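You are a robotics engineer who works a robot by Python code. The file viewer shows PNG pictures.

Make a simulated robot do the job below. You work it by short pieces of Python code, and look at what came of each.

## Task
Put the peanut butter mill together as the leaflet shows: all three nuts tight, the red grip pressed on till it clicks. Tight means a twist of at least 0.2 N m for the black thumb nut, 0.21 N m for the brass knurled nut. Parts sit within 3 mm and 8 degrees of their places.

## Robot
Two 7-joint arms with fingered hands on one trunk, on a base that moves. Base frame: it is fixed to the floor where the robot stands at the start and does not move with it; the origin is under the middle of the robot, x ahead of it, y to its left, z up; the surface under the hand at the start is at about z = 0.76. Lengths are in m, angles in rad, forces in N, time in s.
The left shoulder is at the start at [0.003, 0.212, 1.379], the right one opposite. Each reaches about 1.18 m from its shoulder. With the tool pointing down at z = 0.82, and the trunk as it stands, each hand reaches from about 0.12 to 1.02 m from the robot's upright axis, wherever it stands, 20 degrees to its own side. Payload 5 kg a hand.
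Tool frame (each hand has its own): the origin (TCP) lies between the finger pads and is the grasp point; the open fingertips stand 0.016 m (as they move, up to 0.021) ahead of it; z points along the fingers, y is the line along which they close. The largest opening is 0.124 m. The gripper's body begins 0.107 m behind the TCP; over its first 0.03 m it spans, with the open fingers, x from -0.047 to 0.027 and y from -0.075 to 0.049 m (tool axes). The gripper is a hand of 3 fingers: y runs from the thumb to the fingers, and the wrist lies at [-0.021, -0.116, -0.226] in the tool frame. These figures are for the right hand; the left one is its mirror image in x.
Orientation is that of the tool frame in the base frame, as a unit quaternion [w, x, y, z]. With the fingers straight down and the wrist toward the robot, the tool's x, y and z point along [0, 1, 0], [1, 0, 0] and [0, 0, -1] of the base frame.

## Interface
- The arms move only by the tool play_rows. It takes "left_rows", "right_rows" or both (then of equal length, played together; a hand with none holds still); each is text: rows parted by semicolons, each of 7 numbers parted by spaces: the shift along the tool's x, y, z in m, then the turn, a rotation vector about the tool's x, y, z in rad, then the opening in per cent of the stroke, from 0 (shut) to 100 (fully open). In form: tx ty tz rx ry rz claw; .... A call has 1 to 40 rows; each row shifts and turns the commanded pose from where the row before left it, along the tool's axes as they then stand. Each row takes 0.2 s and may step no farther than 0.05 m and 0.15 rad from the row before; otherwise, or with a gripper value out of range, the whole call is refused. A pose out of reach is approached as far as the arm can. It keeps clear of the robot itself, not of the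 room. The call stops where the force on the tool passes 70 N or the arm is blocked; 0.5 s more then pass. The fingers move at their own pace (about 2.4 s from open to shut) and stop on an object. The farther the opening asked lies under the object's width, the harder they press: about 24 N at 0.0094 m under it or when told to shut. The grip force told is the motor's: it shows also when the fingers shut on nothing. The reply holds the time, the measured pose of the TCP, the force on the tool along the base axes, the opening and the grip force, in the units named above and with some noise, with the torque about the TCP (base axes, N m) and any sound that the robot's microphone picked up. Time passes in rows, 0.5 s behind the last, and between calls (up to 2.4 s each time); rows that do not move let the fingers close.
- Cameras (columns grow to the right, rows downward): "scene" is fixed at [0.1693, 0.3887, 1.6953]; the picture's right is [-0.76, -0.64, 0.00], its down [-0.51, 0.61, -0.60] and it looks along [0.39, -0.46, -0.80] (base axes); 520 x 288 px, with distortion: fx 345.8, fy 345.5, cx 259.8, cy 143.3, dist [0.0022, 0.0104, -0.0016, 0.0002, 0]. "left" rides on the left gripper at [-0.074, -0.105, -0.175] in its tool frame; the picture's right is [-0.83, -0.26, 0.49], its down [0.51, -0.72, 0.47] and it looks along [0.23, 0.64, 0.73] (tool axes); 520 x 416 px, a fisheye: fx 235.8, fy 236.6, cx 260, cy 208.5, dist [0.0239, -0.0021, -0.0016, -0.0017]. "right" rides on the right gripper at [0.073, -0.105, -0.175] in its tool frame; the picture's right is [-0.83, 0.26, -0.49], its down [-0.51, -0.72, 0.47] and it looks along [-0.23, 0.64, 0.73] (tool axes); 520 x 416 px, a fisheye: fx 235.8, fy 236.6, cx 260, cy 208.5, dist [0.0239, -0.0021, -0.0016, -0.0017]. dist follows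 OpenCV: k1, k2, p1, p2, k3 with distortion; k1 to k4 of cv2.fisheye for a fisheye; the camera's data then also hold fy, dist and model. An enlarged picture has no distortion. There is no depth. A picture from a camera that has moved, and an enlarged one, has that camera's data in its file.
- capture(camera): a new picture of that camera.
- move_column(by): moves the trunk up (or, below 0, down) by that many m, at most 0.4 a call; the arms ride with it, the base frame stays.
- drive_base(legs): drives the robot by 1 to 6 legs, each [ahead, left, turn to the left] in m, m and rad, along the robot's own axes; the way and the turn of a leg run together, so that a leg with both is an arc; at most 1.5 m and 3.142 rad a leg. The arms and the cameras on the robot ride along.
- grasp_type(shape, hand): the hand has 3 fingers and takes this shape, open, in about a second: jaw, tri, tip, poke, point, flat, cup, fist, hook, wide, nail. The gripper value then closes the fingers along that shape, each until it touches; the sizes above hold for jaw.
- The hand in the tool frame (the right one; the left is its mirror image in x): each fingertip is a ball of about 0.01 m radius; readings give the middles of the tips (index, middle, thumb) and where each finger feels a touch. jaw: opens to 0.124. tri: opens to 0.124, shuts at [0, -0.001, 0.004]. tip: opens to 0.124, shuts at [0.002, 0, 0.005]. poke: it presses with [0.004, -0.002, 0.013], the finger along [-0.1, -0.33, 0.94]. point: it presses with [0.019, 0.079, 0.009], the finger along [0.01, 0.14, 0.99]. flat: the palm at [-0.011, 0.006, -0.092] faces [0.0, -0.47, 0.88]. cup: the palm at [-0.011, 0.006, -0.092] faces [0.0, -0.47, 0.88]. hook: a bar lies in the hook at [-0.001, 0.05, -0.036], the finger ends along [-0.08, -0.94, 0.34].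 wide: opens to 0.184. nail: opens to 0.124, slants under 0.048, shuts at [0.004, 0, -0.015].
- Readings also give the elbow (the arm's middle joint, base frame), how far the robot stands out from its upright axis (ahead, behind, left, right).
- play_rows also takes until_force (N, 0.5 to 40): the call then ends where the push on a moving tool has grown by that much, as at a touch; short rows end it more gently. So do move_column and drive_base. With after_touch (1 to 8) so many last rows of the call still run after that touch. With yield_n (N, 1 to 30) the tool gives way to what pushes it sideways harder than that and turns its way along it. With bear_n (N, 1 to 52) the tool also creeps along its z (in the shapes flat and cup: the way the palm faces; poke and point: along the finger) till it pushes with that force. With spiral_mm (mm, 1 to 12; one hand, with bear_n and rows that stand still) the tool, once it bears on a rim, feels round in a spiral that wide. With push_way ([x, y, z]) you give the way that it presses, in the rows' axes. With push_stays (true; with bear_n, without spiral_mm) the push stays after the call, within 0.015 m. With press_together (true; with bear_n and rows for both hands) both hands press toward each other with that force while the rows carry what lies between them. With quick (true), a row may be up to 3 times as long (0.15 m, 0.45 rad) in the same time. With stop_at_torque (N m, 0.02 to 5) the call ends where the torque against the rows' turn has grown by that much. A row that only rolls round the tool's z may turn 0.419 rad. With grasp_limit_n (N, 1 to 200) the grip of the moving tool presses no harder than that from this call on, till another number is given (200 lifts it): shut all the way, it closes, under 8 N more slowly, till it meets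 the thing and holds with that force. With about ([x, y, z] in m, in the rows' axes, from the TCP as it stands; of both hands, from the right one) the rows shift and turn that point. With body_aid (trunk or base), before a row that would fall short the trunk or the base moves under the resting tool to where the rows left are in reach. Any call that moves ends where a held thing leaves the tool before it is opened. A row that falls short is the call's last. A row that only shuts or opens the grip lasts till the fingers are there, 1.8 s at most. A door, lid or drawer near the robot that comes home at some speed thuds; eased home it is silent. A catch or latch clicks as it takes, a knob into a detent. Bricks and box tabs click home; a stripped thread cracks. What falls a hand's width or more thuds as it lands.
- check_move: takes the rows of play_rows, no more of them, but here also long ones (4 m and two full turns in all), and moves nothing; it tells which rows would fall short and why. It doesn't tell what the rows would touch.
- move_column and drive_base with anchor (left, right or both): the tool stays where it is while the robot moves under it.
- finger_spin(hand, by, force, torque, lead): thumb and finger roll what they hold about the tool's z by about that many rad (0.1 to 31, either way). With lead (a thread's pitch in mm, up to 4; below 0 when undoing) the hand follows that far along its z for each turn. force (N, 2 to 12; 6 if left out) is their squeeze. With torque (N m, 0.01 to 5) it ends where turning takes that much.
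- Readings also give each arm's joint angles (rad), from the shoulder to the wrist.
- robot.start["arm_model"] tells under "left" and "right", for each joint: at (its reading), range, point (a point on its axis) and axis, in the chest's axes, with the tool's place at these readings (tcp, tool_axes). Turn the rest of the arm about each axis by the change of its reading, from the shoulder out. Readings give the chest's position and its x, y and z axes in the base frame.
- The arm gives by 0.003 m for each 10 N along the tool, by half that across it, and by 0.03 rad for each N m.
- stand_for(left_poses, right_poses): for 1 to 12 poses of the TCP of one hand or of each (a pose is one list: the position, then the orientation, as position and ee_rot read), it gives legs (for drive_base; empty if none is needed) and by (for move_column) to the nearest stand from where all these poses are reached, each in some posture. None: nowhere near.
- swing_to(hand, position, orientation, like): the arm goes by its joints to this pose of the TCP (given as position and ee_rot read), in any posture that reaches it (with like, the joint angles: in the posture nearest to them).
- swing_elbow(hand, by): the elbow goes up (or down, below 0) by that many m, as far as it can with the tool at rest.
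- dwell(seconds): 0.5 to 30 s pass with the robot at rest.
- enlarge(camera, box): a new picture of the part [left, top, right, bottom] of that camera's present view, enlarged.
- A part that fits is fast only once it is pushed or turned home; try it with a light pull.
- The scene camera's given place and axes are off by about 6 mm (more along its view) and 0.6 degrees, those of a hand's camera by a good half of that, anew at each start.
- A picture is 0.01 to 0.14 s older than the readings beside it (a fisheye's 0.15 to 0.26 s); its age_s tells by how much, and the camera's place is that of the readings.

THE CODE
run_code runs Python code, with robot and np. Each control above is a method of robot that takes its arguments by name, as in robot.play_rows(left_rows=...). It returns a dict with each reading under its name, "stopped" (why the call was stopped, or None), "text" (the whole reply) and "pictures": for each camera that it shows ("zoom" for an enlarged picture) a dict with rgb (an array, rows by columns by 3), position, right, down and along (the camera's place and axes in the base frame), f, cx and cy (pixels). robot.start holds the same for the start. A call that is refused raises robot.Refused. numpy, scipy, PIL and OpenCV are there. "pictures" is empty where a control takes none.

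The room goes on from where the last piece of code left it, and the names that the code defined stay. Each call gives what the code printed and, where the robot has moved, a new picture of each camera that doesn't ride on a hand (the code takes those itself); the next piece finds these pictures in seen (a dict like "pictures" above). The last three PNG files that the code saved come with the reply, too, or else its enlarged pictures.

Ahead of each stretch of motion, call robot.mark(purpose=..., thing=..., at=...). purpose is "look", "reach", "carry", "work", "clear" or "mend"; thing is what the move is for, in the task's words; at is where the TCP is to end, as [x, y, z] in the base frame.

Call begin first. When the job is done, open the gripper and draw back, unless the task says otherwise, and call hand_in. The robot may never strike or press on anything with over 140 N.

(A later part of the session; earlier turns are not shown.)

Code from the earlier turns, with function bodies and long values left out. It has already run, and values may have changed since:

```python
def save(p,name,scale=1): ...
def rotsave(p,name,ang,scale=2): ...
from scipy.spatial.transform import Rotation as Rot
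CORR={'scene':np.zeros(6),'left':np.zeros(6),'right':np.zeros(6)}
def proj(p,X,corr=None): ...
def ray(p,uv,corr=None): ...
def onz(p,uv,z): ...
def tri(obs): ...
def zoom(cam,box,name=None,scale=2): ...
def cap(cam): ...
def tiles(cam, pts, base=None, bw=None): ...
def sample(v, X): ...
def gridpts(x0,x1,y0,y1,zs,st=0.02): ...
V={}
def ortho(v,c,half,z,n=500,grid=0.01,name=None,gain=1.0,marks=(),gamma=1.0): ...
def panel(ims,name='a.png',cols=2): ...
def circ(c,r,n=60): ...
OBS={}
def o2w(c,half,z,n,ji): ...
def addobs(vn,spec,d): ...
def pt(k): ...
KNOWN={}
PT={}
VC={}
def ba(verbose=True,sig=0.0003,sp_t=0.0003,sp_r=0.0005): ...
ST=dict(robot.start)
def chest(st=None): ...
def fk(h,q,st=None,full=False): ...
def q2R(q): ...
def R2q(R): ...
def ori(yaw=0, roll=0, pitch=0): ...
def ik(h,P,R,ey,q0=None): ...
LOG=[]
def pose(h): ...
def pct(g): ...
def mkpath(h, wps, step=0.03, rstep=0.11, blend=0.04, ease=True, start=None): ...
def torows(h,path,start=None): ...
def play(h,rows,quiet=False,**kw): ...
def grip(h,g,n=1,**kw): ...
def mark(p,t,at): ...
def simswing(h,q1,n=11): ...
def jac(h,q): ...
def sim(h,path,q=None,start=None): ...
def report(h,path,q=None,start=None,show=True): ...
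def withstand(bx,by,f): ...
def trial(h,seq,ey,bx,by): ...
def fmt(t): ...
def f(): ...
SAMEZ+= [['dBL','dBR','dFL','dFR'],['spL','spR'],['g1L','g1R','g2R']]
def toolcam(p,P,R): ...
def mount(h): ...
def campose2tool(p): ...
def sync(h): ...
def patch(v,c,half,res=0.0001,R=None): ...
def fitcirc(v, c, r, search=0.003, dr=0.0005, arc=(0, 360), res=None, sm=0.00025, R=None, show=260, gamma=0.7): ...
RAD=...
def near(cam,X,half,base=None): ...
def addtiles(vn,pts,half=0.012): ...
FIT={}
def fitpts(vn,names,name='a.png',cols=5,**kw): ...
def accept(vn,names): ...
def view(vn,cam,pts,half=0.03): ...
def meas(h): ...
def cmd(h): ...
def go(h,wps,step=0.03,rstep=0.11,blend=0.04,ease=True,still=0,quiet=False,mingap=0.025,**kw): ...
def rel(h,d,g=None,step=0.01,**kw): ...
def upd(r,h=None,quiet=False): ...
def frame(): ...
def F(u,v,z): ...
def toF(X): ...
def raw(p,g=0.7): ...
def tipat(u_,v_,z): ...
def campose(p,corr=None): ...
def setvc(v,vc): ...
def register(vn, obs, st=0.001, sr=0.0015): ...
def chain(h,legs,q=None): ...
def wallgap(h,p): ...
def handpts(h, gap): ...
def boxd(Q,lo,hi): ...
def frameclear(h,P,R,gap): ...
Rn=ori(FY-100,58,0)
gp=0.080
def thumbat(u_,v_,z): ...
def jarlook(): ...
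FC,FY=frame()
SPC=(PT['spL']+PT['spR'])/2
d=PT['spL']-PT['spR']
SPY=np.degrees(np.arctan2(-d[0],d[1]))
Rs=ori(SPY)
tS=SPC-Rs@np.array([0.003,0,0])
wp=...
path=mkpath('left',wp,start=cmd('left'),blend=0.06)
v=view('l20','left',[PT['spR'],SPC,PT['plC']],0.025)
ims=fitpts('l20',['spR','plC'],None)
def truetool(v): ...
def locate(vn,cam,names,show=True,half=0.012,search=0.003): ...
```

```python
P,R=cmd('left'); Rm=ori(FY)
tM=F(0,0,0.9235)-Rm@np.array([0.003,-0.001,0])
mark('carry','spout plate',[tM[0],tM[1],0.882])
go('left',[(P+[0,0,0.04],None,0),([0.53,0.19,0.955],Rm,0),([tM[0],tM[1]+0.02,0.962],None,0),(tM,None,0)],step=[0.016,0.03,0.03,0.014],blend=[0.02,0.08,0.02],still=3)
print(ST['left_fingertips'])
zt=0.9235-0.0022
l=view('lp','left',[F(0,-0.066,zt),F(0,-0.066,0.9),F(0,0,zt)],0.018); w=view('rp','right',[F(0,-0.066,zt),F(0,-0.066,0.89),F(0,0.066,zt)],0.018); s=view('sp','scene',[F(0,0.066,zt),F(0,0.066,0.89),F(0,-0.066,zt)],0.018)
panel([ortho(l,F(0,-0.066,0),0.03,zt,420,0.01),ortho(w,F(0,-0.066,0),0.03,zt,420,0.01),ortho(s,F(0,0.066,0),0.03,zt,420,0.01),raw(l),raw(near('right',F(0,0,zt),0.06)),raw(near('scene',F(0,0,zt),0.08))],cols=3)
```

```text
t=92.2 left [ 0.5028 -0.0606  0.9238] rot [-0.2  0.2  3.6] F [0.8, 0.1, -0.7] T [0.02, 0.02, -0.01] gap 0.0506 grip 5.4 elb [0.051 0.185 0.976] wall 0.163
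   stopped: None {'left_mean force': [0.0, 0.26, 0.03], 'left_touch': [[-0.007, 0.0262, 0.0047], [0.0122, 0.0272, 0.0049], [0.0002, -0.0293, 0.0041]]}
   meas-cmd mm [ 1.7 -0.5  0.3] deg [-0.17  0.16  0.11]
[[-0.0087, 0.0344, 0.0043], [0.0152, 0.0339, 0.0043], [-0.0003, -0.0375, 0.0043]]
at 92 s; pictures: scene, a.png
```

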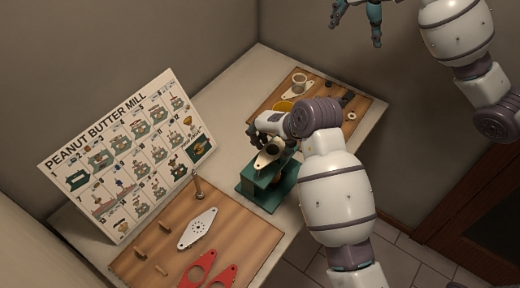

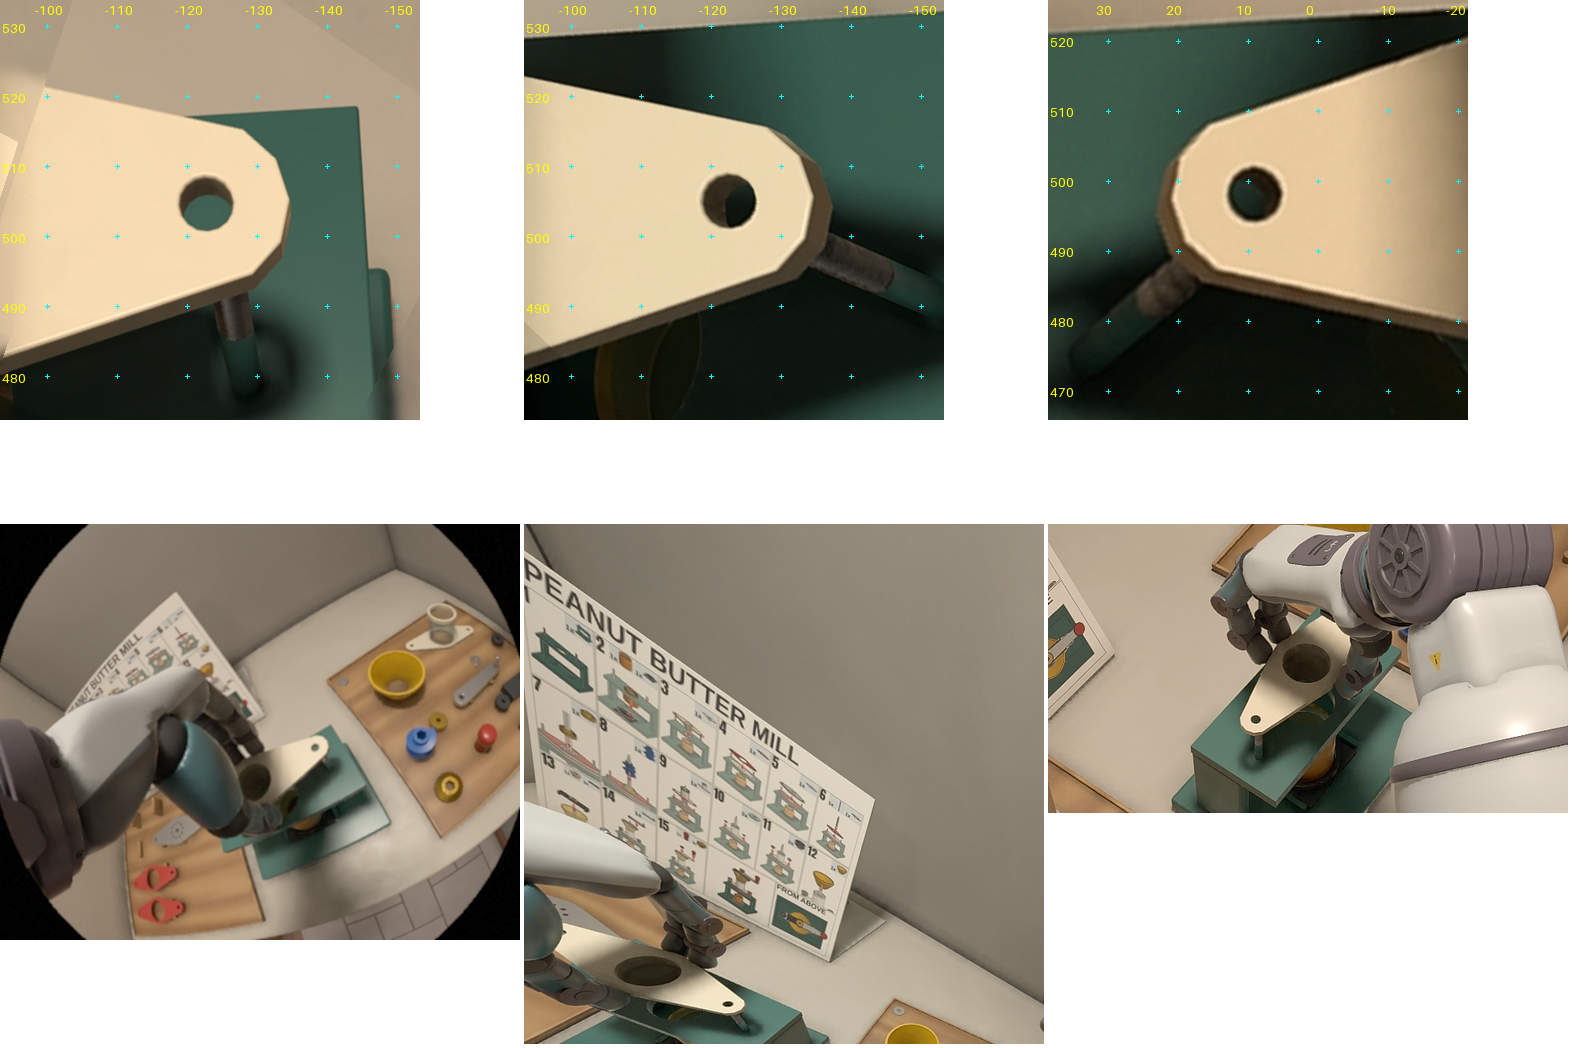

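```python
RAD.update({'wA':.0106,'wB':.0106,'chL':.0038,'chR':.0038,'brass':.0034,'nutA':.0034,'nutB':.0034,'burr':.0113,'crPin':.0025,'hopTop':.044,'bush':.0148})
REF=['wA','wB','chL','chR','brass','burr','nutA','bush']
for vn in ['lp','rp']: addtiles(vn,[PT[k] for k in REF],0.014)
ims=[]
for vn in ['scene0','right0','rp','lp']: ims+=fitpts(vn,REF,None,dr=0.0003,search=0.002 if vn!='lp' else 0.003,show=170)
panel(ims,cols=8)
```

```text
at 92 s; pictures: a.png
```

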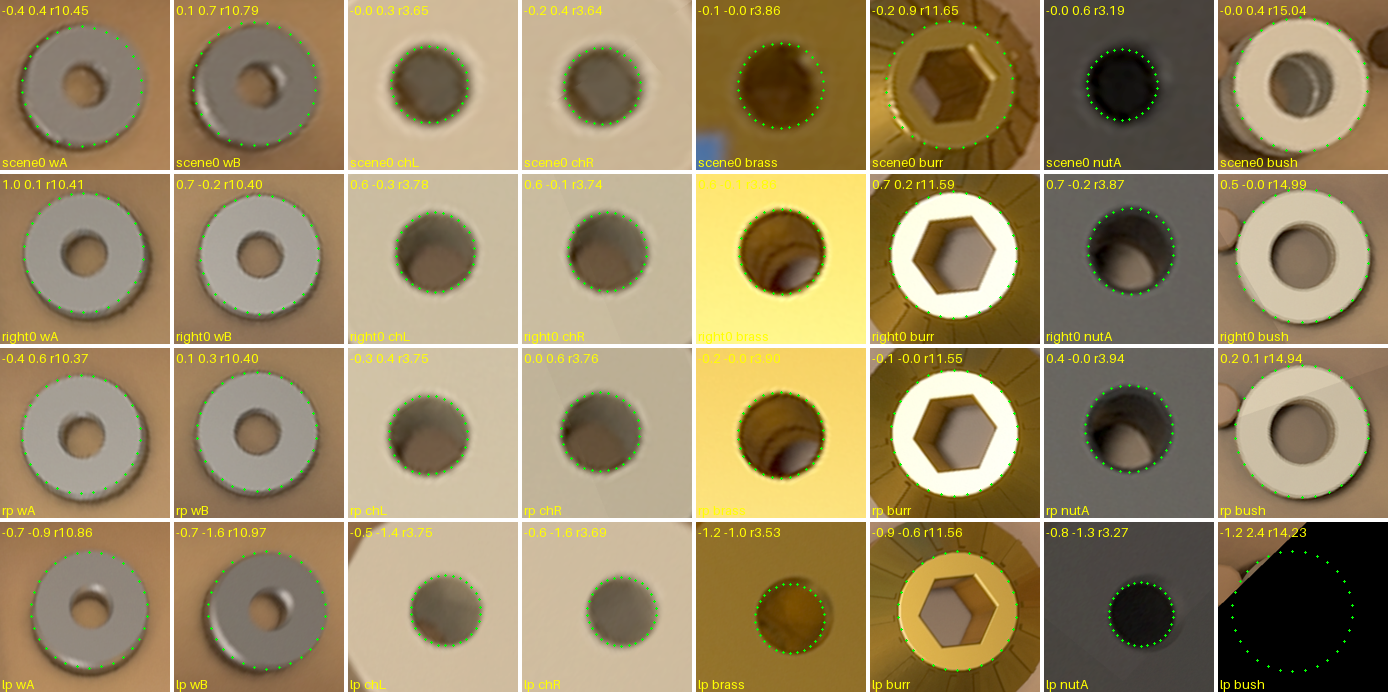

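```python
addobs('lp',(F(0,-0.066,0),0.03,zt,420),{'tBR':(358.5,106)})
accept('scene0',['chL','chR','bush','brass']); accept('right0',['chL','chR','burr','bush','brass','wA','wB','nutA']); accept('rp',['chL','chR','burr','bush','brass','wA','wB','nutA']); accept('lp',['chL','chR','burr','wA'])
PT['g2L']=onz(V['left2'],OBS[('left2','g2L')],PT['g2R'][2]); SAMEZ[SAMEZ.index(['g1L','g1R','g2R'])].append('g2L')
nm=['g1R','g1L','g2R','g2L']; addtiles('lp',[PT[k] for k in nm],0.012); ims=fitpts('lp',nm,None,dr=0.0002,show=200); accept('lp',nm)
accept('l20',['spR','plC','plR','plL','shaft','g1R']); accept('l21',['plC','plR','plL','g1R'])
def renew(tag):
    # keeps reused view names in the calibration under a new name
    for vn in ['lp','rp','sp']:
        for (a,b) in [k for k in OBS if k[0]==vn]: OBS[(vn+tag,b)]=OBS.pop((a,b))
        if vn in V: V[vn+tag]=V[vn]
for v in V.values():
    if 'vc' in v: setvc(v,np.zeros(6))
ba(['studL','studR','hole','chL','chR','burr','g1L','g1R','g2L','g2R'],sp_t=0.001,sp_r=0.0015); FC,FY=frame(); print(FC,FY)
for vn in ['lp','rp']: setvc(V[vn],VC[vn]); print(vn,(VC[vn]*1000).round(1))
DS=np.linalg.norm(PT['studL']-PT['studR']); print('stud distance',DS,np.linalg.norm(PT['chL']-PT['chR']),np.linalg.norm(PT['spL']-PT['spR']),np.linalg.norm(PT['g1L']-PT['g1R']))
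def holes(zt,r=0.0038,search=0.004):
    o=[]; ob=[]
    for vn in ['lp','rp']:
        cc,rr,im=fitcirc(V[vn],F(0,-DS/2,zt),r,search=search,dr=0.0002,show=200); o.append(im); ob.append((V[vn],proj(V[vn],cc)))
    HR,res=tri(ob)
    cc,rr,im=fitcirc(V['sp'],F(0,DS/2,zt),r,search=search,dr=0.0002,show=200); o.append(im)
    C,d=ray(V['sp'],proj(V['sp'],cc)); ts=np.linspace(-0.02,0.02,801)+np.linalg.norm(cc-C); Q=C+ts[:,None]*d
    HL=Q[np.argmin(np.abs(np.linalg.norm(Q-HR,axis=1)-DS))]
    eR=toF(HR)-[0,-DS/2,0]; eL=toF(HL)-[0,DS/2,0]
    print('  right hole off (u,v) mm',(eR[:2]*1000).round(2),'z %.4f'%HR[2],'res',np.round(res[0]*1000,2),'| left',(eL[:2]*1000).round(2),'z %.4f'%HL[2],'| left if level',((toF(onz(V['sp'],proj(V['sp'],cc),HR[2]))-[0,DS/2,0])[:2]*1000).round(2))
    return HL,HR,o
HL,HR,o=holes(zt); panel(ims+o,cols=7); renew('1')
P,R=truetool(V['lp']); print('true-cmd',(P-cmd('left')[0])*1000,'holes in tool',R.T@(HL-P),R.T@(HR-P))
```

```text
rms mm 0.16559037919038985 worst [(('left2', 'dBL'), np.float64(0.59)), (('l20', 'shaft'), np.float64(0.57)), (('left3', 'dBR'), np.float64(0.52)), (('left0', 'lf4'), np.float64(0.51)), (('left4', 'dFL'), np.float64(0.43))]
scene [-2.1819  0.485   5.941  -7.8989 -0.1604 -2.4925] sd [1.6236 1.5824 1.9247 1.463  1.782  1.7582]
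left [ 1.9871 -0.2749 -2.7681 -5.3981 -0.5296  6.0485] sd [0.8186 0.8785 0.8807 1.57   1.5603 1.8166]
right [-0.9792  3.509   0.3916  1.0622  0.3185 -1.5417] sd [1.6019 1.5264 1.3656 2.1222 1.9281 2.0718]
studL [0.4963 0.008  0.9082] [0.9 0.9 0.7]
studR [ 0.5043 -0.1236  0.9082] [1.1 1.  0.7]
hole [ 0.5001 -0.0578  0.868 ] [1.  1.  0.6]
chL [ 0.6835 -0.3559  0.7723] [1.5 1.4 1. ]
chR [ 0.6516 -0.4838  0.7724] [1.7 1.6 1. ]
burr [ 0.4419 -0.2522  0.7807] [1.3 1.2 0.8]
g1L [0.4615 0.3593 0.7784] [0.9 1.  0.6]
g1R [0.4721 0.228  0.7783] [0.8 0.8 0.6]
g2L [0.3922 0.3537 0.7784] [0.9 1.  0.6]
g2R [0.4028 0.2223 0.7784] [0.9 0.8 0.6]
[ 0.5003 -0.0578  0.9082] 3.4981449417972814
lp [ 0.1 -0.3  0.6  0.  -0.7  0.6]
rp [ 0.  -0.1 -0.2 -0.3  0.5  0.6]
stud distance 0.1318297413324163 0.13176676944649054 0.1317978701873331 0.13174089913135506
  right hole off (u,v) mm [1.94 1.08] z 0.9209 res 0.01 | left [1.76 1.07] z 0.9226 | left if level [2.42 0.21]
true-cmd [ 1.564  -0.3706  1.517 ] holes in tool [ 0.0699 -0.0005  0.0024] [-0.062  -0.0003  0.0042]
at 92 s; pictures: a.png
```

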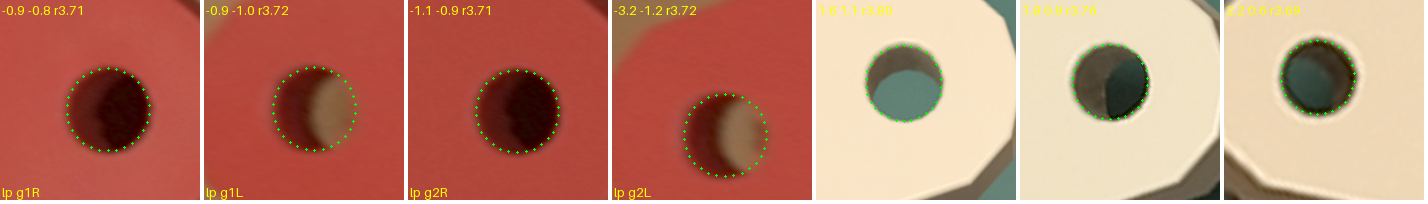

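```python
U=F(1,0,0)-F(0,0,0); Vv=F(0,1,0)-F(0,0,0)
def check(zt,refl=('chL','chR','burr','g1R','g2R'),refr=('chL','chR','burr','brass','bush'),r=0.0038,search=0.004,name='a.png'):
    for vn,cam,ref in [('lp','left',refl),('rp','right',refr)]:
        view(vn,cam,[PT[k] for k in ref],0.013); addtiles(vn,[F(0,-DS/2,zt)],0.014)
        fitpts(vn,ref,None,dr=0.00015,search=0.003); register(vn,[(PT[k],FIT[(vn,k)]) for k in ref],st=0.0012,sr=0.0018)
    view('sp','scene',[F(0,DS/2,zt)],0.015)
    HL,HR,o=holes(zt,r,search)
    P,R=truetool(V['lp']); print('  true-cmd',((P-cmd('left')[0])*1000).round(1),'holes in tool',R.T@(HL-P),R.T@(HR-P))
    panel(o+[ortho(V[a],F(0,b*DS/2,0),0.02,zt,200,0) for a,b in(('lp',-1),('rp',-1),('sp',1))],name,cols=6)
    return HL,HR
rel('left',-0.00185*U-0.0011*Vv+[0,0,-0.005],0,step=0.003,ease=False,still=2)
HL,HR=check(0.9165)
```

```text
t=93.1 left [ 0.5002 -0.0625  0.9183] rot [-0.2  0.2  3.6] F [0.2, 0.1, -1.0] T [-0.04, -0.01, -0.01] gap 0.0506 grip 5.0 elb [0.042 0.182 0.978] wall 0.166
   stopped: None {'left_mean force': [-0.18, 0.15, 0.11], 'left_touch': [[-0.0069, 0.0263, 0.0053], [0.0128, 0.0263, 0.0049], [-0.0001, -0.0287, 0.0036]]}
   meas-cmd mm [ 0.8 -1.2 -0.2] deg [-0.17  0.16  0.11]
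  registered lp [-0.1 -1.  -0.3 -2.2 -2.3 -0.2] res mm 0.132
  registered rp [ 0.1  0.2  0.1 -0.3  0.3  0.7] res mm 0.108
  right hole off (u,v) mm [0.28 0.09] z 0.9146 res 0.1 | left [0.12 0.08] z 0.9159 | left if level [ 0.62 -0.59]
  true-cmd [ 2.1 -0.2 -0.1] holes in tool [ 0.0698 -0.0008  0.0025] [-0.062  -0.0006  0.0038]
at 93 s; pictures: scene, a.png
```

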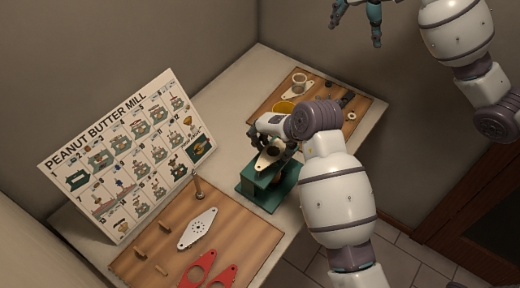

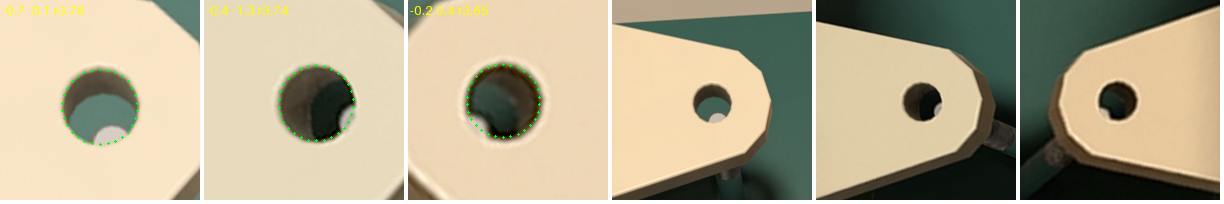

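```python
P,R=cmd('left')
go('left',[([P[0]-0.0002,P[1],0.8838],None,0)],step=0.005,ease=False,until_force=3)
if cmd('left')[0][2]<0.889:
    mark('clear','spout plate',cmd('left')[0]+[0,0,0.05])
    grip('left',58)
l=view('lq','left',[F(0,-0.05,0.875)],0.04); s=view('sq','scene',[F(0,0.04,0.875)],0.04)
panel([raw(l['tiles'][0]),raw(s['tiles'][0]).resize((936,520))])
```

```text
t=94.9 left [ 0.5016 -0.0611  0.8849] rot [-0.2  0.2  3.6] F [-0.4, 0.4, -0.2] T [0.01, -0.04, -0.02] gap 0.0505 grip 5.7 elb [0.036 0.184 0.968] wall 0.163
   stopped: None {'left_touch': [[-0.0078, 0.0278, 0.0065], [0.0129, 0.0263, 0.0056], [0.0003, -0.0291, 0.0041]]}
   meas-cmd mm [2.4 0.2 1.1] deg [-0.17  0.16  0.11]
t=96.2 left [ 0.5017 -0.0609  0.8846] rot [-0.2  0.2  3.6] F [-0.4, 0.2, 0.7] T [0.0, 0.03, 0.02] gap 0.0728 grip 0.0 elb [0.032 0.184 0.967] wall 0.163
   stopped: None {'left_mean force': [-0.04, -0.12, 0.5]}
at 96 s; pictures: scene, a.png
```

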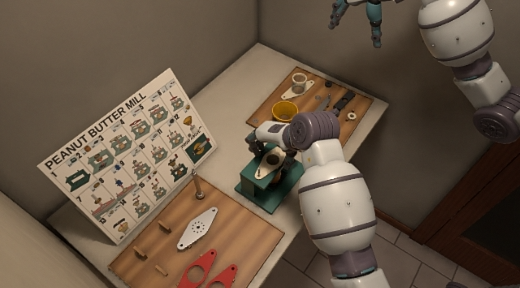

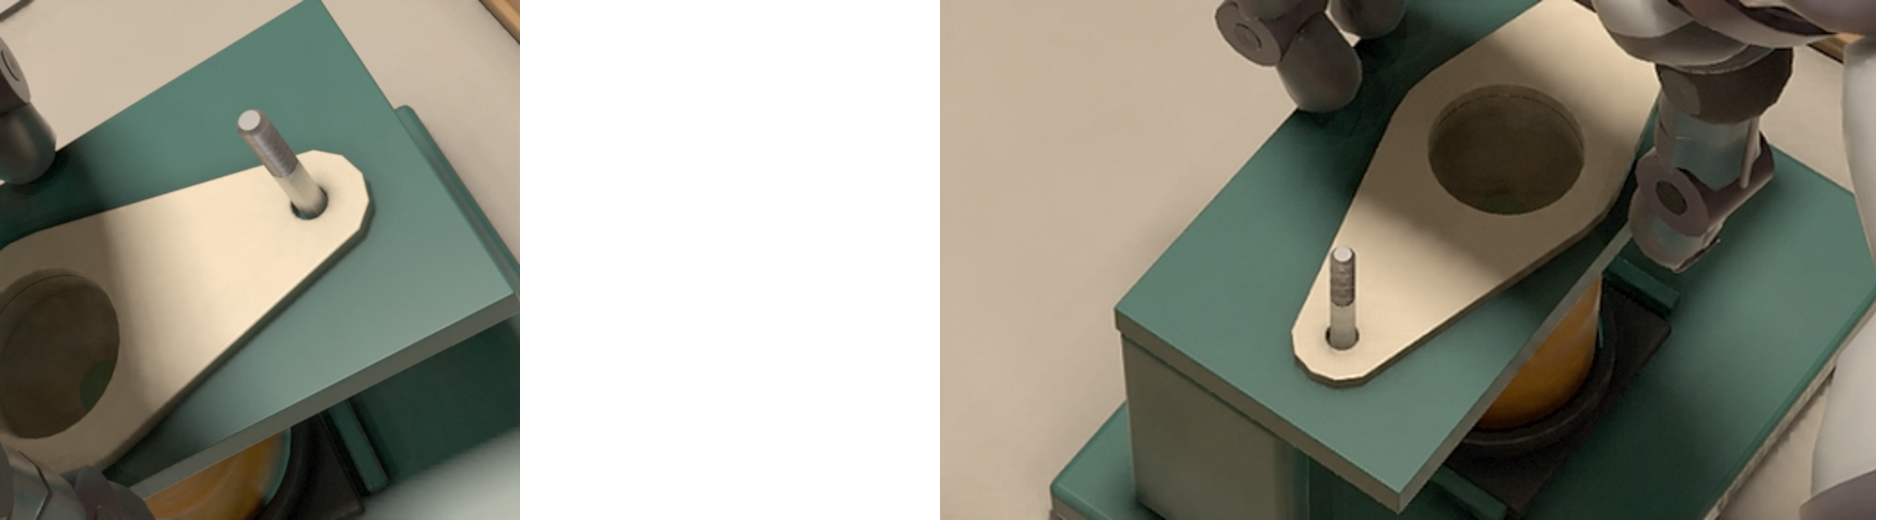

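```python
def pair(a,b):
    d=PT[a]-PT[b]; return (PT[a]+PT[b])/2,np.degrees(np.arctan2(-d[0],d[1]))
G1,G1Y=pair('g1L','g1R'); print(G1,G1Y)
Rg=ori(G1Y); tG=G1-Rg@np.array([0.0035,-0.0255,0]); tG[2]=0.7825
mark('reach','red gasket',tG)
P,R=cmd('left')
go('left',[(P+[0,0.004,0.05],None,58),([0.495,0.16,0.925],Rg,30),(tG+[0,-0.005,0.075],None,16),(tG+[0,0,0.024],None,16)],step=[0.02,0.032,0.032,0.02],blend=[0.025,0.08,0.03],still=2)
print(ST['left_fingertips'])
ims=locate('l22','left',['g1R','g2R','plC','plR','plL'])
panel(ims+[ortho(V['l22'],G1,0.05,G1[2],400,0.01)],cols=6)
```

```text
[0.4668 0.2937 0.7784] 4.647856287154888
  sim: rows 20 elbow gap -0.020 wrist gap 0.080 joint margin 0.47 end elbow [-0.062  0.355  1.   ] q [ 0.38  0.59 -0.2   1.56  0.46 -1.09  0.27]
Traceback (most recent call last):
  File "code71", line 8, in <module>
    go('left',[(P+[0,0.004,0.05],None,58),([0.495,0.16,0.925],Rg,30),(tG+[0,-0.005,0.075],None,16),(tG+[0,0,0.024],None,16)],step=[0.02,0.032,0.032,0.02],blend=[0.025,0.08,0.03],still=2)
    ~~^^^^^^^^^^^^^^^^^^^^^^^^^^^^^^^^^^^^^^^^^^^^^^^^^^^^^^^^^^^^^^^^^^^^^^^^^^^^^^^^^^^^^^^^^^^^^^^^^^^^^^^^^^^^^^^^^^^^^^^^^^^^^^^^^^^^^^^^^^^^^^^^^^^^^^^^^^^^^^^^^^^^^^^^^^^^^^^^^^^^
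  File "code37", line 8, in go
    if g<mingap: report(h,path,start=st); raise RuntimeError('too near the wall')
                                          ^^^^^^^^^^^^^^^^^^^^^^^^^^^^^^^^^^^^^^^
RuntimeError: too near the wall
at 96 s; pictures: none, as the robot has not moved
```

```python
last=None
for r in LOG:
    if 'left_joint angles' in r:
        q=np.array(r['left_joint angles'])
        if last is None or np.abs(q-last).max()>0.05: print(r['t'],q.round(2),np.round(r['left_elbow'],3),np.round(r['left_position'],3))
        last=q
```

```text
1.1 [ 0.96  0.38 -0.5   1.62  0.41 -1.61  0.49] [0.361 0.371 1.105] [0.805 0.156 1.106]
2.2 [ 0.89  0.22 -0.31  1.62  0.24 -1.66  0.32] [0.355 0.306 1.069] [0.805 0.158 1.107]
14.3 [ 0.73  0.3  -0.2   1.28  0.27 -1.2   0.17] [0.093 0.231 1.024] [0.644 0.185 0.883]
15.9 [ 0.69  0.27 -0.21  1.16  0.25 -1.04  0.16] [0.084 0.217 1.006] [0.64  0.183 0.802]
19.0 [ 0.69  0.29 -0.2   1.23  0.26 -1.12  0.16] [0.08  0.225 1.008] [0.636 0.183 0.834]
20.2 [ 0.67  0.14  0.02  1.23  0.12 -1.15 -0.  ] [0.083 0.165 0.997] [0.636 0.182 0.834]
24.3 [ 0.52  0.45 -0.26  1.47  1.14 -1.57 -1.23] [0.002 0.292 0.994] [0.426 0.112 0.823]
31.0 [ 0.44  0.48 -0.23  1.52  1.14 -1.48 -1.31] [-0.031  0.306  0.983] [0.409 0.127 0.795]
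39.1 [ 0.51  0.46 -0.27  1.42  1.13 -1.51 -1.26] [-0.003  0.298  0.992] [0.426 0.124 0.788]
47.0 [ 0.49  0.29 -0.43  1.58  0.9  -1.36 -1.12] [-0.001  0.214  0.954] [ 0.429 -0.063  0.8  ]
51.9 [ 0.23  0.36 -0.43  1.88  0.7  -1.05 -1.23] [-0.115  0.247  0.932] [ 0.381 -0.063  0.803]
54.6 [ 0.26  0.35 -0.44  1.82  0.73 -1.03 -1.26] [-0.101  0.246  0.934] [ 0.4   -0.061  0.793]
56.9 [ 0.33  0.33 -0.44  1.74  0.75 -1.03 -1.29] [-0.071  0.237  0.937] [ 0.434 -0.06   0.793]
59.2 [ 0.38  0.32 -0.44  1.68  0.78 -1.02 -1.31] [-0.051  0.233  0.945] [ 0.458 -0.059  0.796]
63.5 [ 0.67  0.26  0.12  1.28  0.24 -1.23 -0.12] [0.074 0.223 1.005] [0.614 0.303 0.874]
70.1 [ 0.26  0.4  -0.43  1.92  0.66 -1.03 -1.13] [-0.104  0.267  0.942] [ 0.4   -0.04   0.833]
71.2 [ 0.2   0.26 -0.3   1.92  0.63 -1.13 -1.27] [-0.125  0.208  0.915] [ 0.4   -0.04   0.832]
72.8 [ 0.18  0.38 -0.42  1.79  0.93 -0.66 -1.84] [-0.137  0.26   0.932] [ 0.428 -0.061  0.809]
75.9 [ 0.3   0.36 -0.44  1.65  1.02 -0.64 -1.91] [-0.088  0.252  0.937] [ 0.486 -0.06   0.804]
79.7 [ 0.17  0.38 -0.42  1.8   0.93 -0.65 -1.84] [-0.145  0.26   0.933] [ 0.425 -0.064  0.811]
84.5 [ 0.68  0.23  0.15  1.19  0.21 -1.15 -0.16] [0.082 0.211 1.006] [0.621 0.304 0.838]
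85.7 [ 0.67  0.23  0.15  1.13  0.22 -1.08 -0.17] [0.076 0.21  1.   ] [0.62  0.301 0.802]
92.2 [ 0.6   0.22 -0.53  1.76  0.08 -1.52  0.61] [0.051 0.185 0.976] [ 0.503 -0.061  0.924]
94.9 [ 0.56  0.22 -0.54  1.71  0.05 -1.45  0.62] [0.036 0.184 0.968] [ 0.502 -0.061  0.885]
at 96 s; pictures: none, as the robot has not moved
```

```python
def sim(h,path,q=None,start=None):
    q=np.array(ST[h+'_joint angles'] if q is None else q,float)
    P0_,R0_=start or pose(h); pf,Rf=fk(h,q); dP=pf-P0_; dR=Rf@R0_.T
    out=[]; Pp,Rp=P0_,R0_
    for P,R,g in path:
        w=Rot.from_matrix(R@Rp.T).as_rotvec()
        for a in (.25,.5,.75,1.,1.):
            Pt=Pp+(P-Pp)*a+dP; Rt=dR@Rot.from_rotvec(w*a).as_matrix()@Rp
            p,r=fk(h,q); e=np.r_[Pt-p,Rot.from_matrix(Rt@r.T).as_rotvec()]; J=jac(h,q)
            q=q+np.linalg.pinv(J)@e
            if q[1]<0.22:
                nz=np.linalg.svd(J)[2][-1]; q=q+nz*np.clip((0.22-q[1])/nz[1],-0.05,0.05)
        Pp,Rp=P,R
        pts=fk(h,q,full=True)[2]; out.append((q.copy(),pts))
    return out
mark('reach','red gasket',tG)
P,R=cmd('left')
go('left',[(P+[0,0.004,0.05],None,58),([0.494,0.16,0.925],Rg,30)],step=[0.02,0.032],blend=0.025)
upd(robot.swing_elbow(hand='left',by=-0.04),'left'); print(ST['left_joint angles'])
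go('left',[(tG+[0,-0.012,0.07],None,16),(tG+[0,0,0.024],None,16)],step=[0.03,0.02],blend=0.03,still=2)
print(ST['left_fingertips'])
ims=locate('l22','left',['g1R','g2R','plC','plR','plL'])
panel(ims+[ortho(V['l22'],G1,0.05,G1[2],400,0.01)],cols=6)
```

```text
t=98.9 left [0.4939 0.1596 0.9249] rot [0.2 0.1 4.8] F [-0.6, 0.0, -0.8] T [-0.04, -0.01, -0.04] gap 0.0376 grip 0.0 elb [-0.008  0.315  0.997] wall 0.030
   meas-cmd mm [-0.1 -0.4 -0.1] deg [0.24 0.09 0.13]
t=100.1 left [0.4941 0.1591 0.9252] rot [0.3 0.  4.9] F [0.3, 0.2, 0.5] T [0.0, -0.01, 0.03] gap 0.0377 grip 0.2 elb [-0.014  0.243  0.961] wall 0.101
[0.456, 0.321, -0.124, 1.817, 0.213, -1.473, 0.262]
t=102.8 left [0.4935 0.2917 0.8071] rot [0.4 0.1 4.9] F [-0.5, 0.4, -0.1] T [0.0, 0.01, 0.02] gap 0.0207 grip 0.0 elb [-0.06   0.288  0.96 ] wall 0.053
   stopped: None {'left_mean force': [0.04, -0.66, 0.25]}
   meas-cmd mm [ 1.  -0.5  0.6] deg [0.4 0.1 0.3]
[[-0.0071, 0.0186, 0.005], [0.0146, 0.019, 0.0045], [0.0, -0.0205, 0.0037]]
  registered l22 [-0.2  0.1  0.4  0.1 -0.2  1.5] res mm 0.072
  true-cmd mm [ 0.9 -0.4  1.5] deg [0.32 0.04 0.13]
at 103 s; pictures: scene
```

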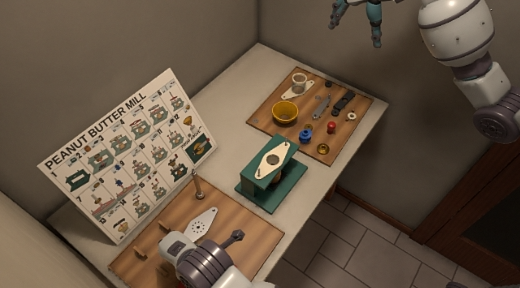

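```python
t=tG-[0.0009,-0.0004,0]
go('left',[([t[0],t[1],0.789],None,16)],step=0.008,ease=False,quiet=True)
go('left',[([t[0],t[1],0.777],None,16)],step=0.003,ease=False,until_force=1.5)
print(ST['left_fingertips'])
grip('left',0,grasp_limit_n=3.5); print(ST['left_fingertips'])
v=view('l23','left',[G1+[0,-0.03,0]],0.05)
panel([raw(v['tiles'][0]),ortho(v,G1+[0,-0.025,0],0.055,G1[2],520,0.01)])
```

```text
t=105.4 left [0.4921 0.2927 0.7826] rot [0.4 0.1 4.9] F [-0.1, 0.6, -0.3] T [-0.05, 0.0, 0.0] gap 0.0204 grip 0.1 elb [-0.064  0.283  0.958] wall 0.058
   stopped: stopped in row 5 (left hand): the force on the tool changed by as much as was asked; the commanded pose now lies on the row's line, as far along as the tool got {'left_touch': [None, None, [-0.0053, -0.0248, 0.0171]]}
   meas-cmd mm [0.5 0.1 0. ] deg [0.4 0.1 0.3]
[[-0.0071, 0.0186, 0.005], [0.0146, 0.019, 0.0045], [0.0, -0.0205, 0.0037]]
t=107.1 left [0.492  0.2928 0.7828] rot [0.2 0.1 4.8] F [0.5, 0.0, 0.4] T [0.03, -0.01, -0.01] gap 0.0028 grip 2.8 elb [-0.064  0.283  0.958] wall 0.058
   stopped: None {'left_mean force': [0.02, 0.08, 0.49], 'left_touch': [[-0.0068, 0.0034, 0.0052], [0.013, 0.0027, 0.0047], [-0.003, -0.0027, 0.0059]]}
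[[-0.0096, 0.011, 0.0052], [0.0151, 0.0112, 0.0055], [-0.0007, -0.0101, 0.0028]]
at 107 s; pictures: scene, a.png
```

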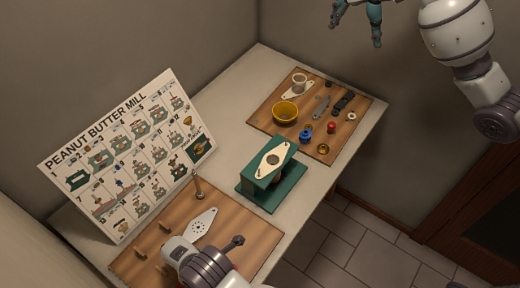

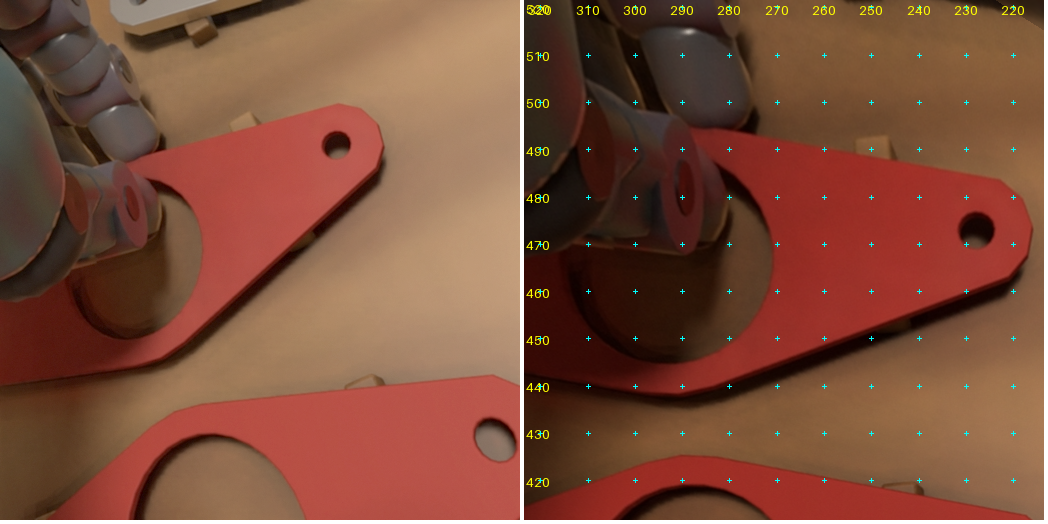

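```python
mark('carry','red gasket',F(0.0255,-0.0035,0.886))
rel('left',[0,0,0.012],0,step=0.005,ease=False,still=2); print(ST['left_fingertips'])
ims=locate('l24','left',['g2R','plC','plR','plL']); P,R=truetool(V['l24']); zt=G1[2]+(P[2]-0.7828)
addtiles('l24',[[G1[0],G1[1]-0.03,zt]],0.05); v=V['l24']
panel([raw(v['tiles'][-1]),ortho(v,G1+[0,-0.025,0],0.055,zt,520,0.01)])
```

```text
t=108.2 left [0.4926 0.2918 0.7951] rot [0.2 0.  4.9] F [-0.3, -0.1, -0.7] T [0.02, 0.05, 0.01] gap 0.0028 grip 3.2 elb [-0.064  0.287  0.961] wall 0.054
   stopped: None {'left_mean force': [-0.33, -0.17, -0.05], 'left_touch': [[-0.0067, 0.0028, 0.0072], [0.013, 0.0013, 0.0063], [-0.0019, -0.003, 0.0065]]}
   meas-cmd mm [ 1.  -0.8  0.5] deg [0.16 0.01 0.3 ]
[[-0.0097, 0.0097, 0.0045], [0.015, 0.0094, 0.0048], [-0.0007, -0.0101, 0.0028]]
  registered l24 [-0.9  0.6  0.5 -0.  -0.5  1.1] res mm 0.06
  true-cmd mm [0.8 0.3 0.4] deg [0.34 0.   0.13]
at 108 s; pictures: scene, a.png
```

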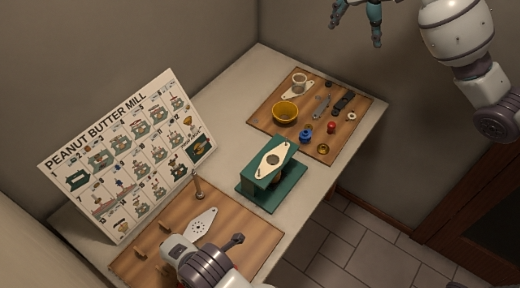

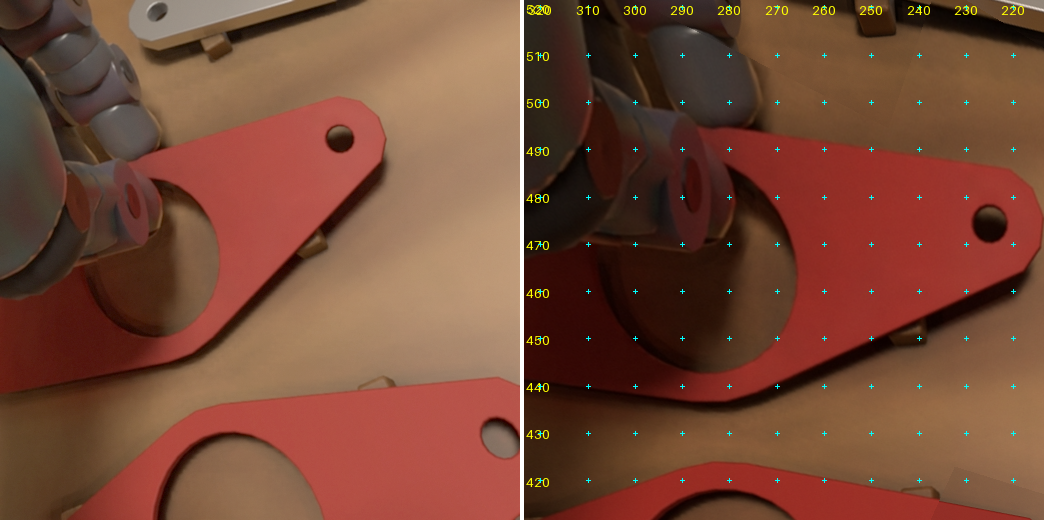

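```python
u1=Rg@np.array([0,1,0.])
mark('mend','red gasket',cmd('left')[0]+0.014*u1-[0,0,0.011])
P,R=cmd('left')
go('left',[(P+0.006*u1+[0,0,-0.010],None,0),(P+0.0135*u1+[0,0,-0.011],None,0)],step=0.004,blend=0.002,ease=False)
grip('left',14)
ims=locate('l25','left',['g2R','plC','plR','plL']); addtiles('l25',[[G1[0]+0.01,G1[1]-0.03,G1[2]]],0.05); v=V['l25']
cc,rr,o1=fitcirc(v,PT['g1R']+0.014*u1,0.0038,search=0.006,dr=0.0002); c2,r2,o2=fitcirc(v,G1+0.014*u1,0.0228,search=0.006,dr=0.0005,arc=(170,320)); print(cc,rr,c2,r2)
panel([raw(v['tiles'][-1]),ortho(v,G1+[0,-0.025,0],0.055,G1[2],520,0.01),o1,o2])
```

```text
t=109.6 left [0.5051 0.293  0.7848] rot [0.2 0.1 4.9] F [0.0, -0.2, 0.3] T [0.02, 0.01, 0.01] gap 0.0028 grip 2.6 elb [-0.05   0.284  0.964] wall 0.058
   stopped: None {'left_touch': [[-0.0064, 0.0031, 0.0052], [0.0113, 0.0012, 0.0063], [-0.0032, -0.0032, 0.0062]]}
   meas-cmd mm [ 0.1 -0.7  1.2] deg [0.24 0.09 0.3 ]
t=110.9 left [0.5047 0.2931 0.7846] rot [0.2 0.1 4.9] F [0.7, 0.2, 0.3] T [0.01, -0.02, -0.02] gap 0.017 grip 0.0 elb [-0.05   0.284  0.964] wall 0.058
   stopped: None {'left_mean force': [0.02, -0.05, 0.16]}
  registered l25 [-0.2  0.1 -0.2  0.3  0.2  0.9] res mm 0.216
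  true-cmd mm [-0.7  0.1  0.2] deg [0.35 0.05 0.15]
[0.4895 0.2272 0.7783] 0.0037464285714285716 [0.4796 0.2921 0.7784] 0.0223
at 111 s; pictures: scene, a.png
```

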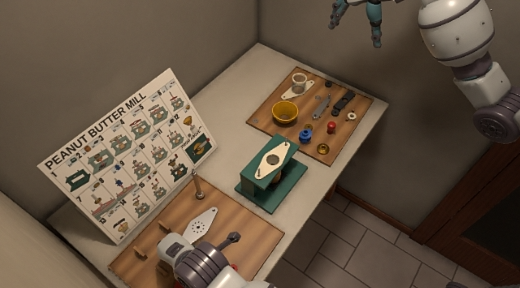

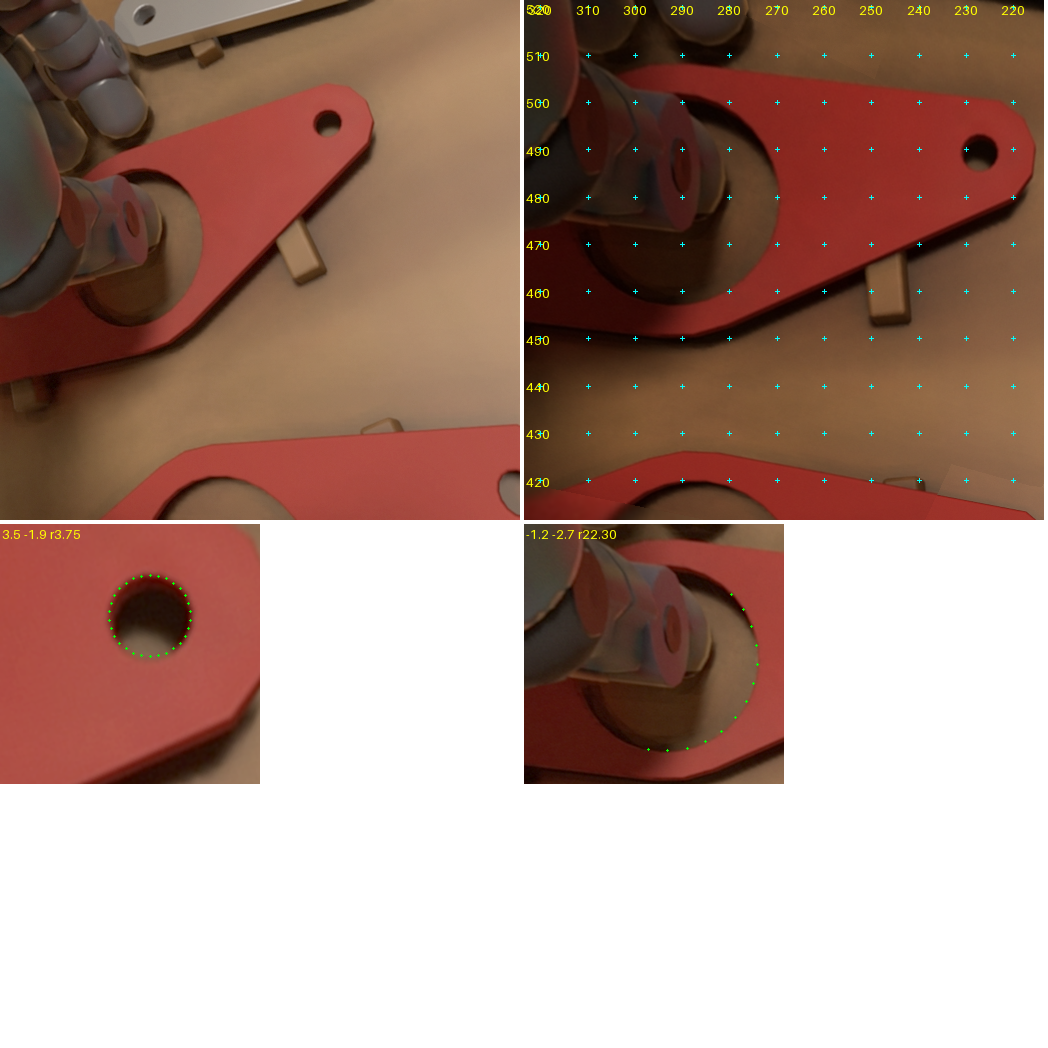

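```python
G1=c2.copy(); d=c2-cc; G1Y=np.degrees(np.arctan2(-d[0],d[1])); Rg=ori(G1Y-0.15,0,0); print(G1Y)
t=G1-Rg@np.array([0.003,-0.0008,0]); t[0]+=0.0003
mark('mend','red gasket',[t[0],t[1],0.7825])
P,R=cmd('left')
go('left',[([P[0],P[1],0.803],None,14),([t[0],t[1],0.803],Rg,50)],step=[0.009,0.006],blend=0.004,ease=False,still=1,quiet=True)
go('left',[([t[0],t[1],0.777],None,50)],step=0.004,ease=False,until_force=1.5)
print(ST['left_fingertips'])
if cmd('left')[0][2]<0.785:
    grip('left',0,grasp_limit_n=4); print(ST['left_fingertips'])
v=view('l23','left',[G1+[0,-0.03,0]],0.05)
panel([raw(v['tiles'][0]),ortho(v,G1+[0,-0.025,0],0.055,G1[2],520,0.01)])
```

```text
8.741452583095908
t=114.9 left [0.4816 0.2899 0.7824] rot [ 0.2 -0.2  8.6] F [0.2, -0.5, -0.1] T [-0.03, -0.03, 0.02] gap 0.0606 grip 0.0 elb [-0.074  0.275  0.951] wall 0.066
   stopped: stopped in row 7 (left hand): the force on the tool changed by as much as was asked; the commanded pose now lies on the row's line, as far along as the tool got {'left_touch': [[-0.0133, 0.043, 0.0158], None, None]}
   meas-cmd mm [0.5 0.7 0. ] deg [ 0.26 -0.22  0.01]
[[-0.0085, 0.0395, 0.0048], [0.0161, 0.0396, 0.0051], [0.0003, -0.0422, 0.0032]]
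t=116.0 left [0.4815 0.2899 0.7828] rot [ 0.2 -0.2  8.6] F [0.5, 0.3, 0.2] T [-0.01, -0.05, 0.0] gap 0.052 grip 4.3 elb [-0.074  0.275  0.951] wall 0.066
   stopped: None {'left_mean force': [0.24, -0.07, 0.59], 'left_touch': [[-0.0089, 0.0316, 0.009], [0.0136, 0.0274, 0.0047], [0.0003, -0.0275, 0.0041]]}
[[-0.0076, 0.0358, 0.0048], [0.0158, 0.0362, 0.0045], [0.0004, -0.037, 0.0045]]
at 116 s; pictures: scene, a.png
```

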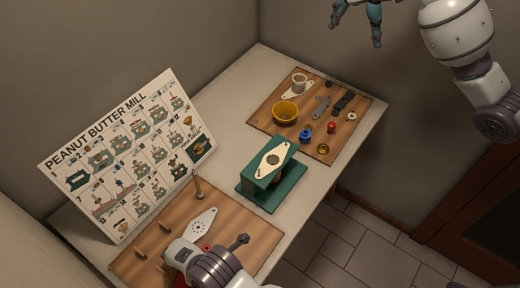

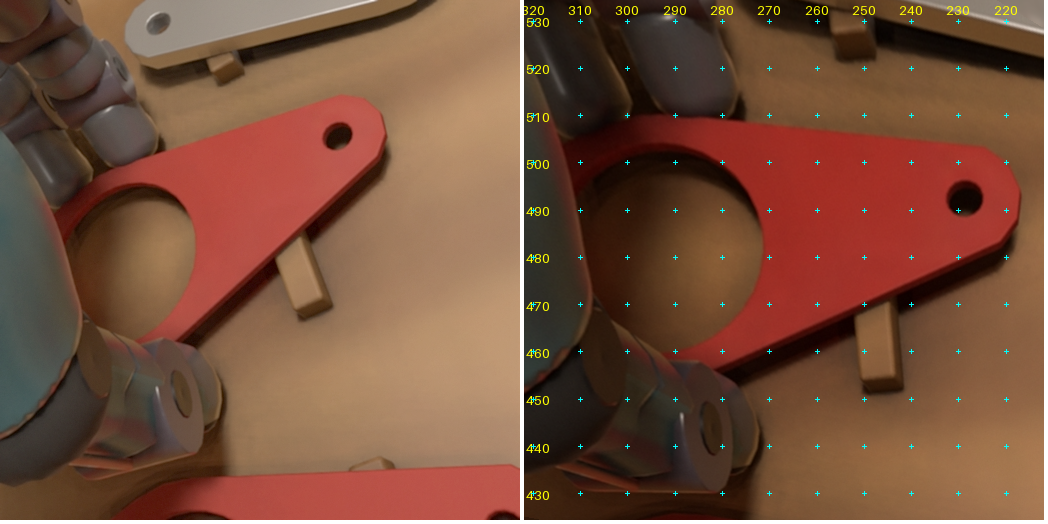

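```python
P,R=cmd('left'); Rm=ori(FY-0.3)
tM=F(0,0,0.921)-Rm@np.array([0.0038,-0.0003,0])-[0.0018,-0.0003,0]
mark('carry','red gasket',[tM[0],tM[1],0.885])
go('left',[(P+[0,0,0.03],None,0),([0.488,0.18,0.93],Rm,0),([tM[0],tM[1]+0.012,0.94],None,0),(tM,None,0)],step=[0.009,0.028,0.028,0.008],blend=[0.015,0.08,0.012],still=2)
print(ST['left_fingertips'])
HL,HR=check(0.917,refl=('chL','chR','burr','g2L','g2R'))
```

```text
t=121.0 left [ 0.5007 -0.0617  0.9199] rot [0.4 0.1 3.2] F [0.5, -0.6, -0.2] T [-0.03, 0.0, 0.0] gap 0.052 grip 3.7 elb [0.043 0.176 0.974] wall 0.172
   stopped: None {'left_mean force': [-0.39, 0.42, -0.31], 'left_touch': [[-0.0064, 0.0269, 0.005], [0.0138, 0.0276, 0.0046], [0.0014, -0.0281, 0.0036]]}
   meas-cmd mm [ 1.7 -0.4 -1.1] deg [ 0.4   0.09 -0.04]
[[-0.0079, 0.035, 0.0054], [0.0158, 0.0362, 0.0045], [0.0004, -0.037, 0.0045]]
  registered lp [-0.6 -1.  -0.2 -0.3 -0.3  1.3] res mm 0.16799999999999998
  registered rp [ 0.1  0.2  0.1 -0.3  0.3  0.7] res mm 0.108
  right hole off (u,v) mm [1.3  0.92] z 0.9169 res 0.07 | left [2.21 0.88] z 0.9140 | left if level [1.09 2.36]
  true-cmd [ 2.6  0.4 -0.7] holes in tool [0.0699 0.0008 0.0068] [-0.0618  0.0006  0.003 ]
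at 121 s; pictures: scene, a.png
```

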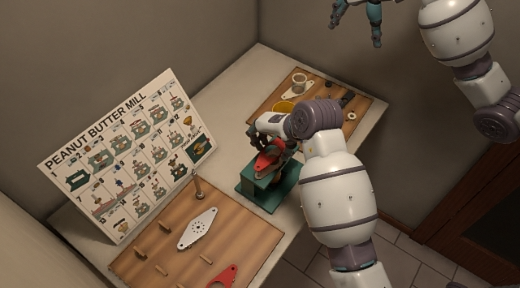

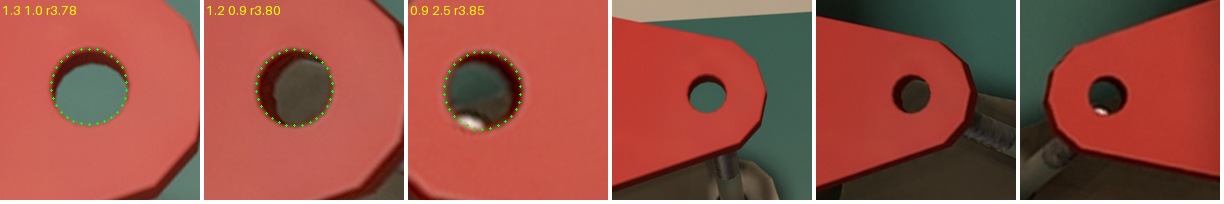

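```python
def fix(h,HL,HR,dz,level=0.0,g=0,gain=1.0):
    c=(HL+HR)/2; d=HL-HR; ye=FY-np.degrees(np.arctan2(-d[0],d[1]))
    tilt=np.arctan2(d[2],DS)*level
    Q=Rot.from_euler('z',ye*gain,degrees=True).as_matrix()@Rot.from_rotvec(-U*tilt).as_matrix()
    P,R=cmd(h); cn=F(0,0,c[2]+dz); cn[:2]=c[:2]+(cn[:2]-c[:2])*gain
    return go(h,[(cn+Q@(P-c),Q@R,g)],step=0.003,ease=False,still=2)
fix('left',HL,HR,-0.0025,level=0.7)
HL,HR=check(0.913,refl=('chL','chR','burr','g2L','g2R'))
```

```text
t=121.9 left [ 0.4986 -0.0626  0.916 ] rot [1.  0.  3.8] F [0.1, 0.0, -1.2] T [-0.03, -0.02, 0.0] gap 0.052 grip 3.9 elb [0.043 0.172 0.971] wall 0.175
   stopped: None {'left_mean force': [0.25, 0.07, 0.03], 'left_touch': [[-0.0058, 0.0274, 0.0055], [0.0139, 0.0283, 0.0049], [0.0009, -0.0275, 0.0038]]}
   meas-cmd mm [ 1.3 -0.2 -2.4] deg [ 0.09 -0.03  0.22]
  registered lp [-1.8 -1.6  0.6 -0.1 -0.6  0.1] res mm 0.16799999999999998
  registered rp [ 0.2 -0.  -0.3 -0.3  0.5  0.8] res mm 0.048
  right hole off (u,v) mm [0.35 0.06] z 0.9135 res 0.21 | left [-0.72  0.04] z 0.9127 | left if level [-1.02  0.44]
  true-cmd [ 2.5  0.5 -0.2] holes in tool [0.0699 0.0002 0.0068] [-0.0619  0.0007  0.0036]
at 122 s; pictures: scene, a.png
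```

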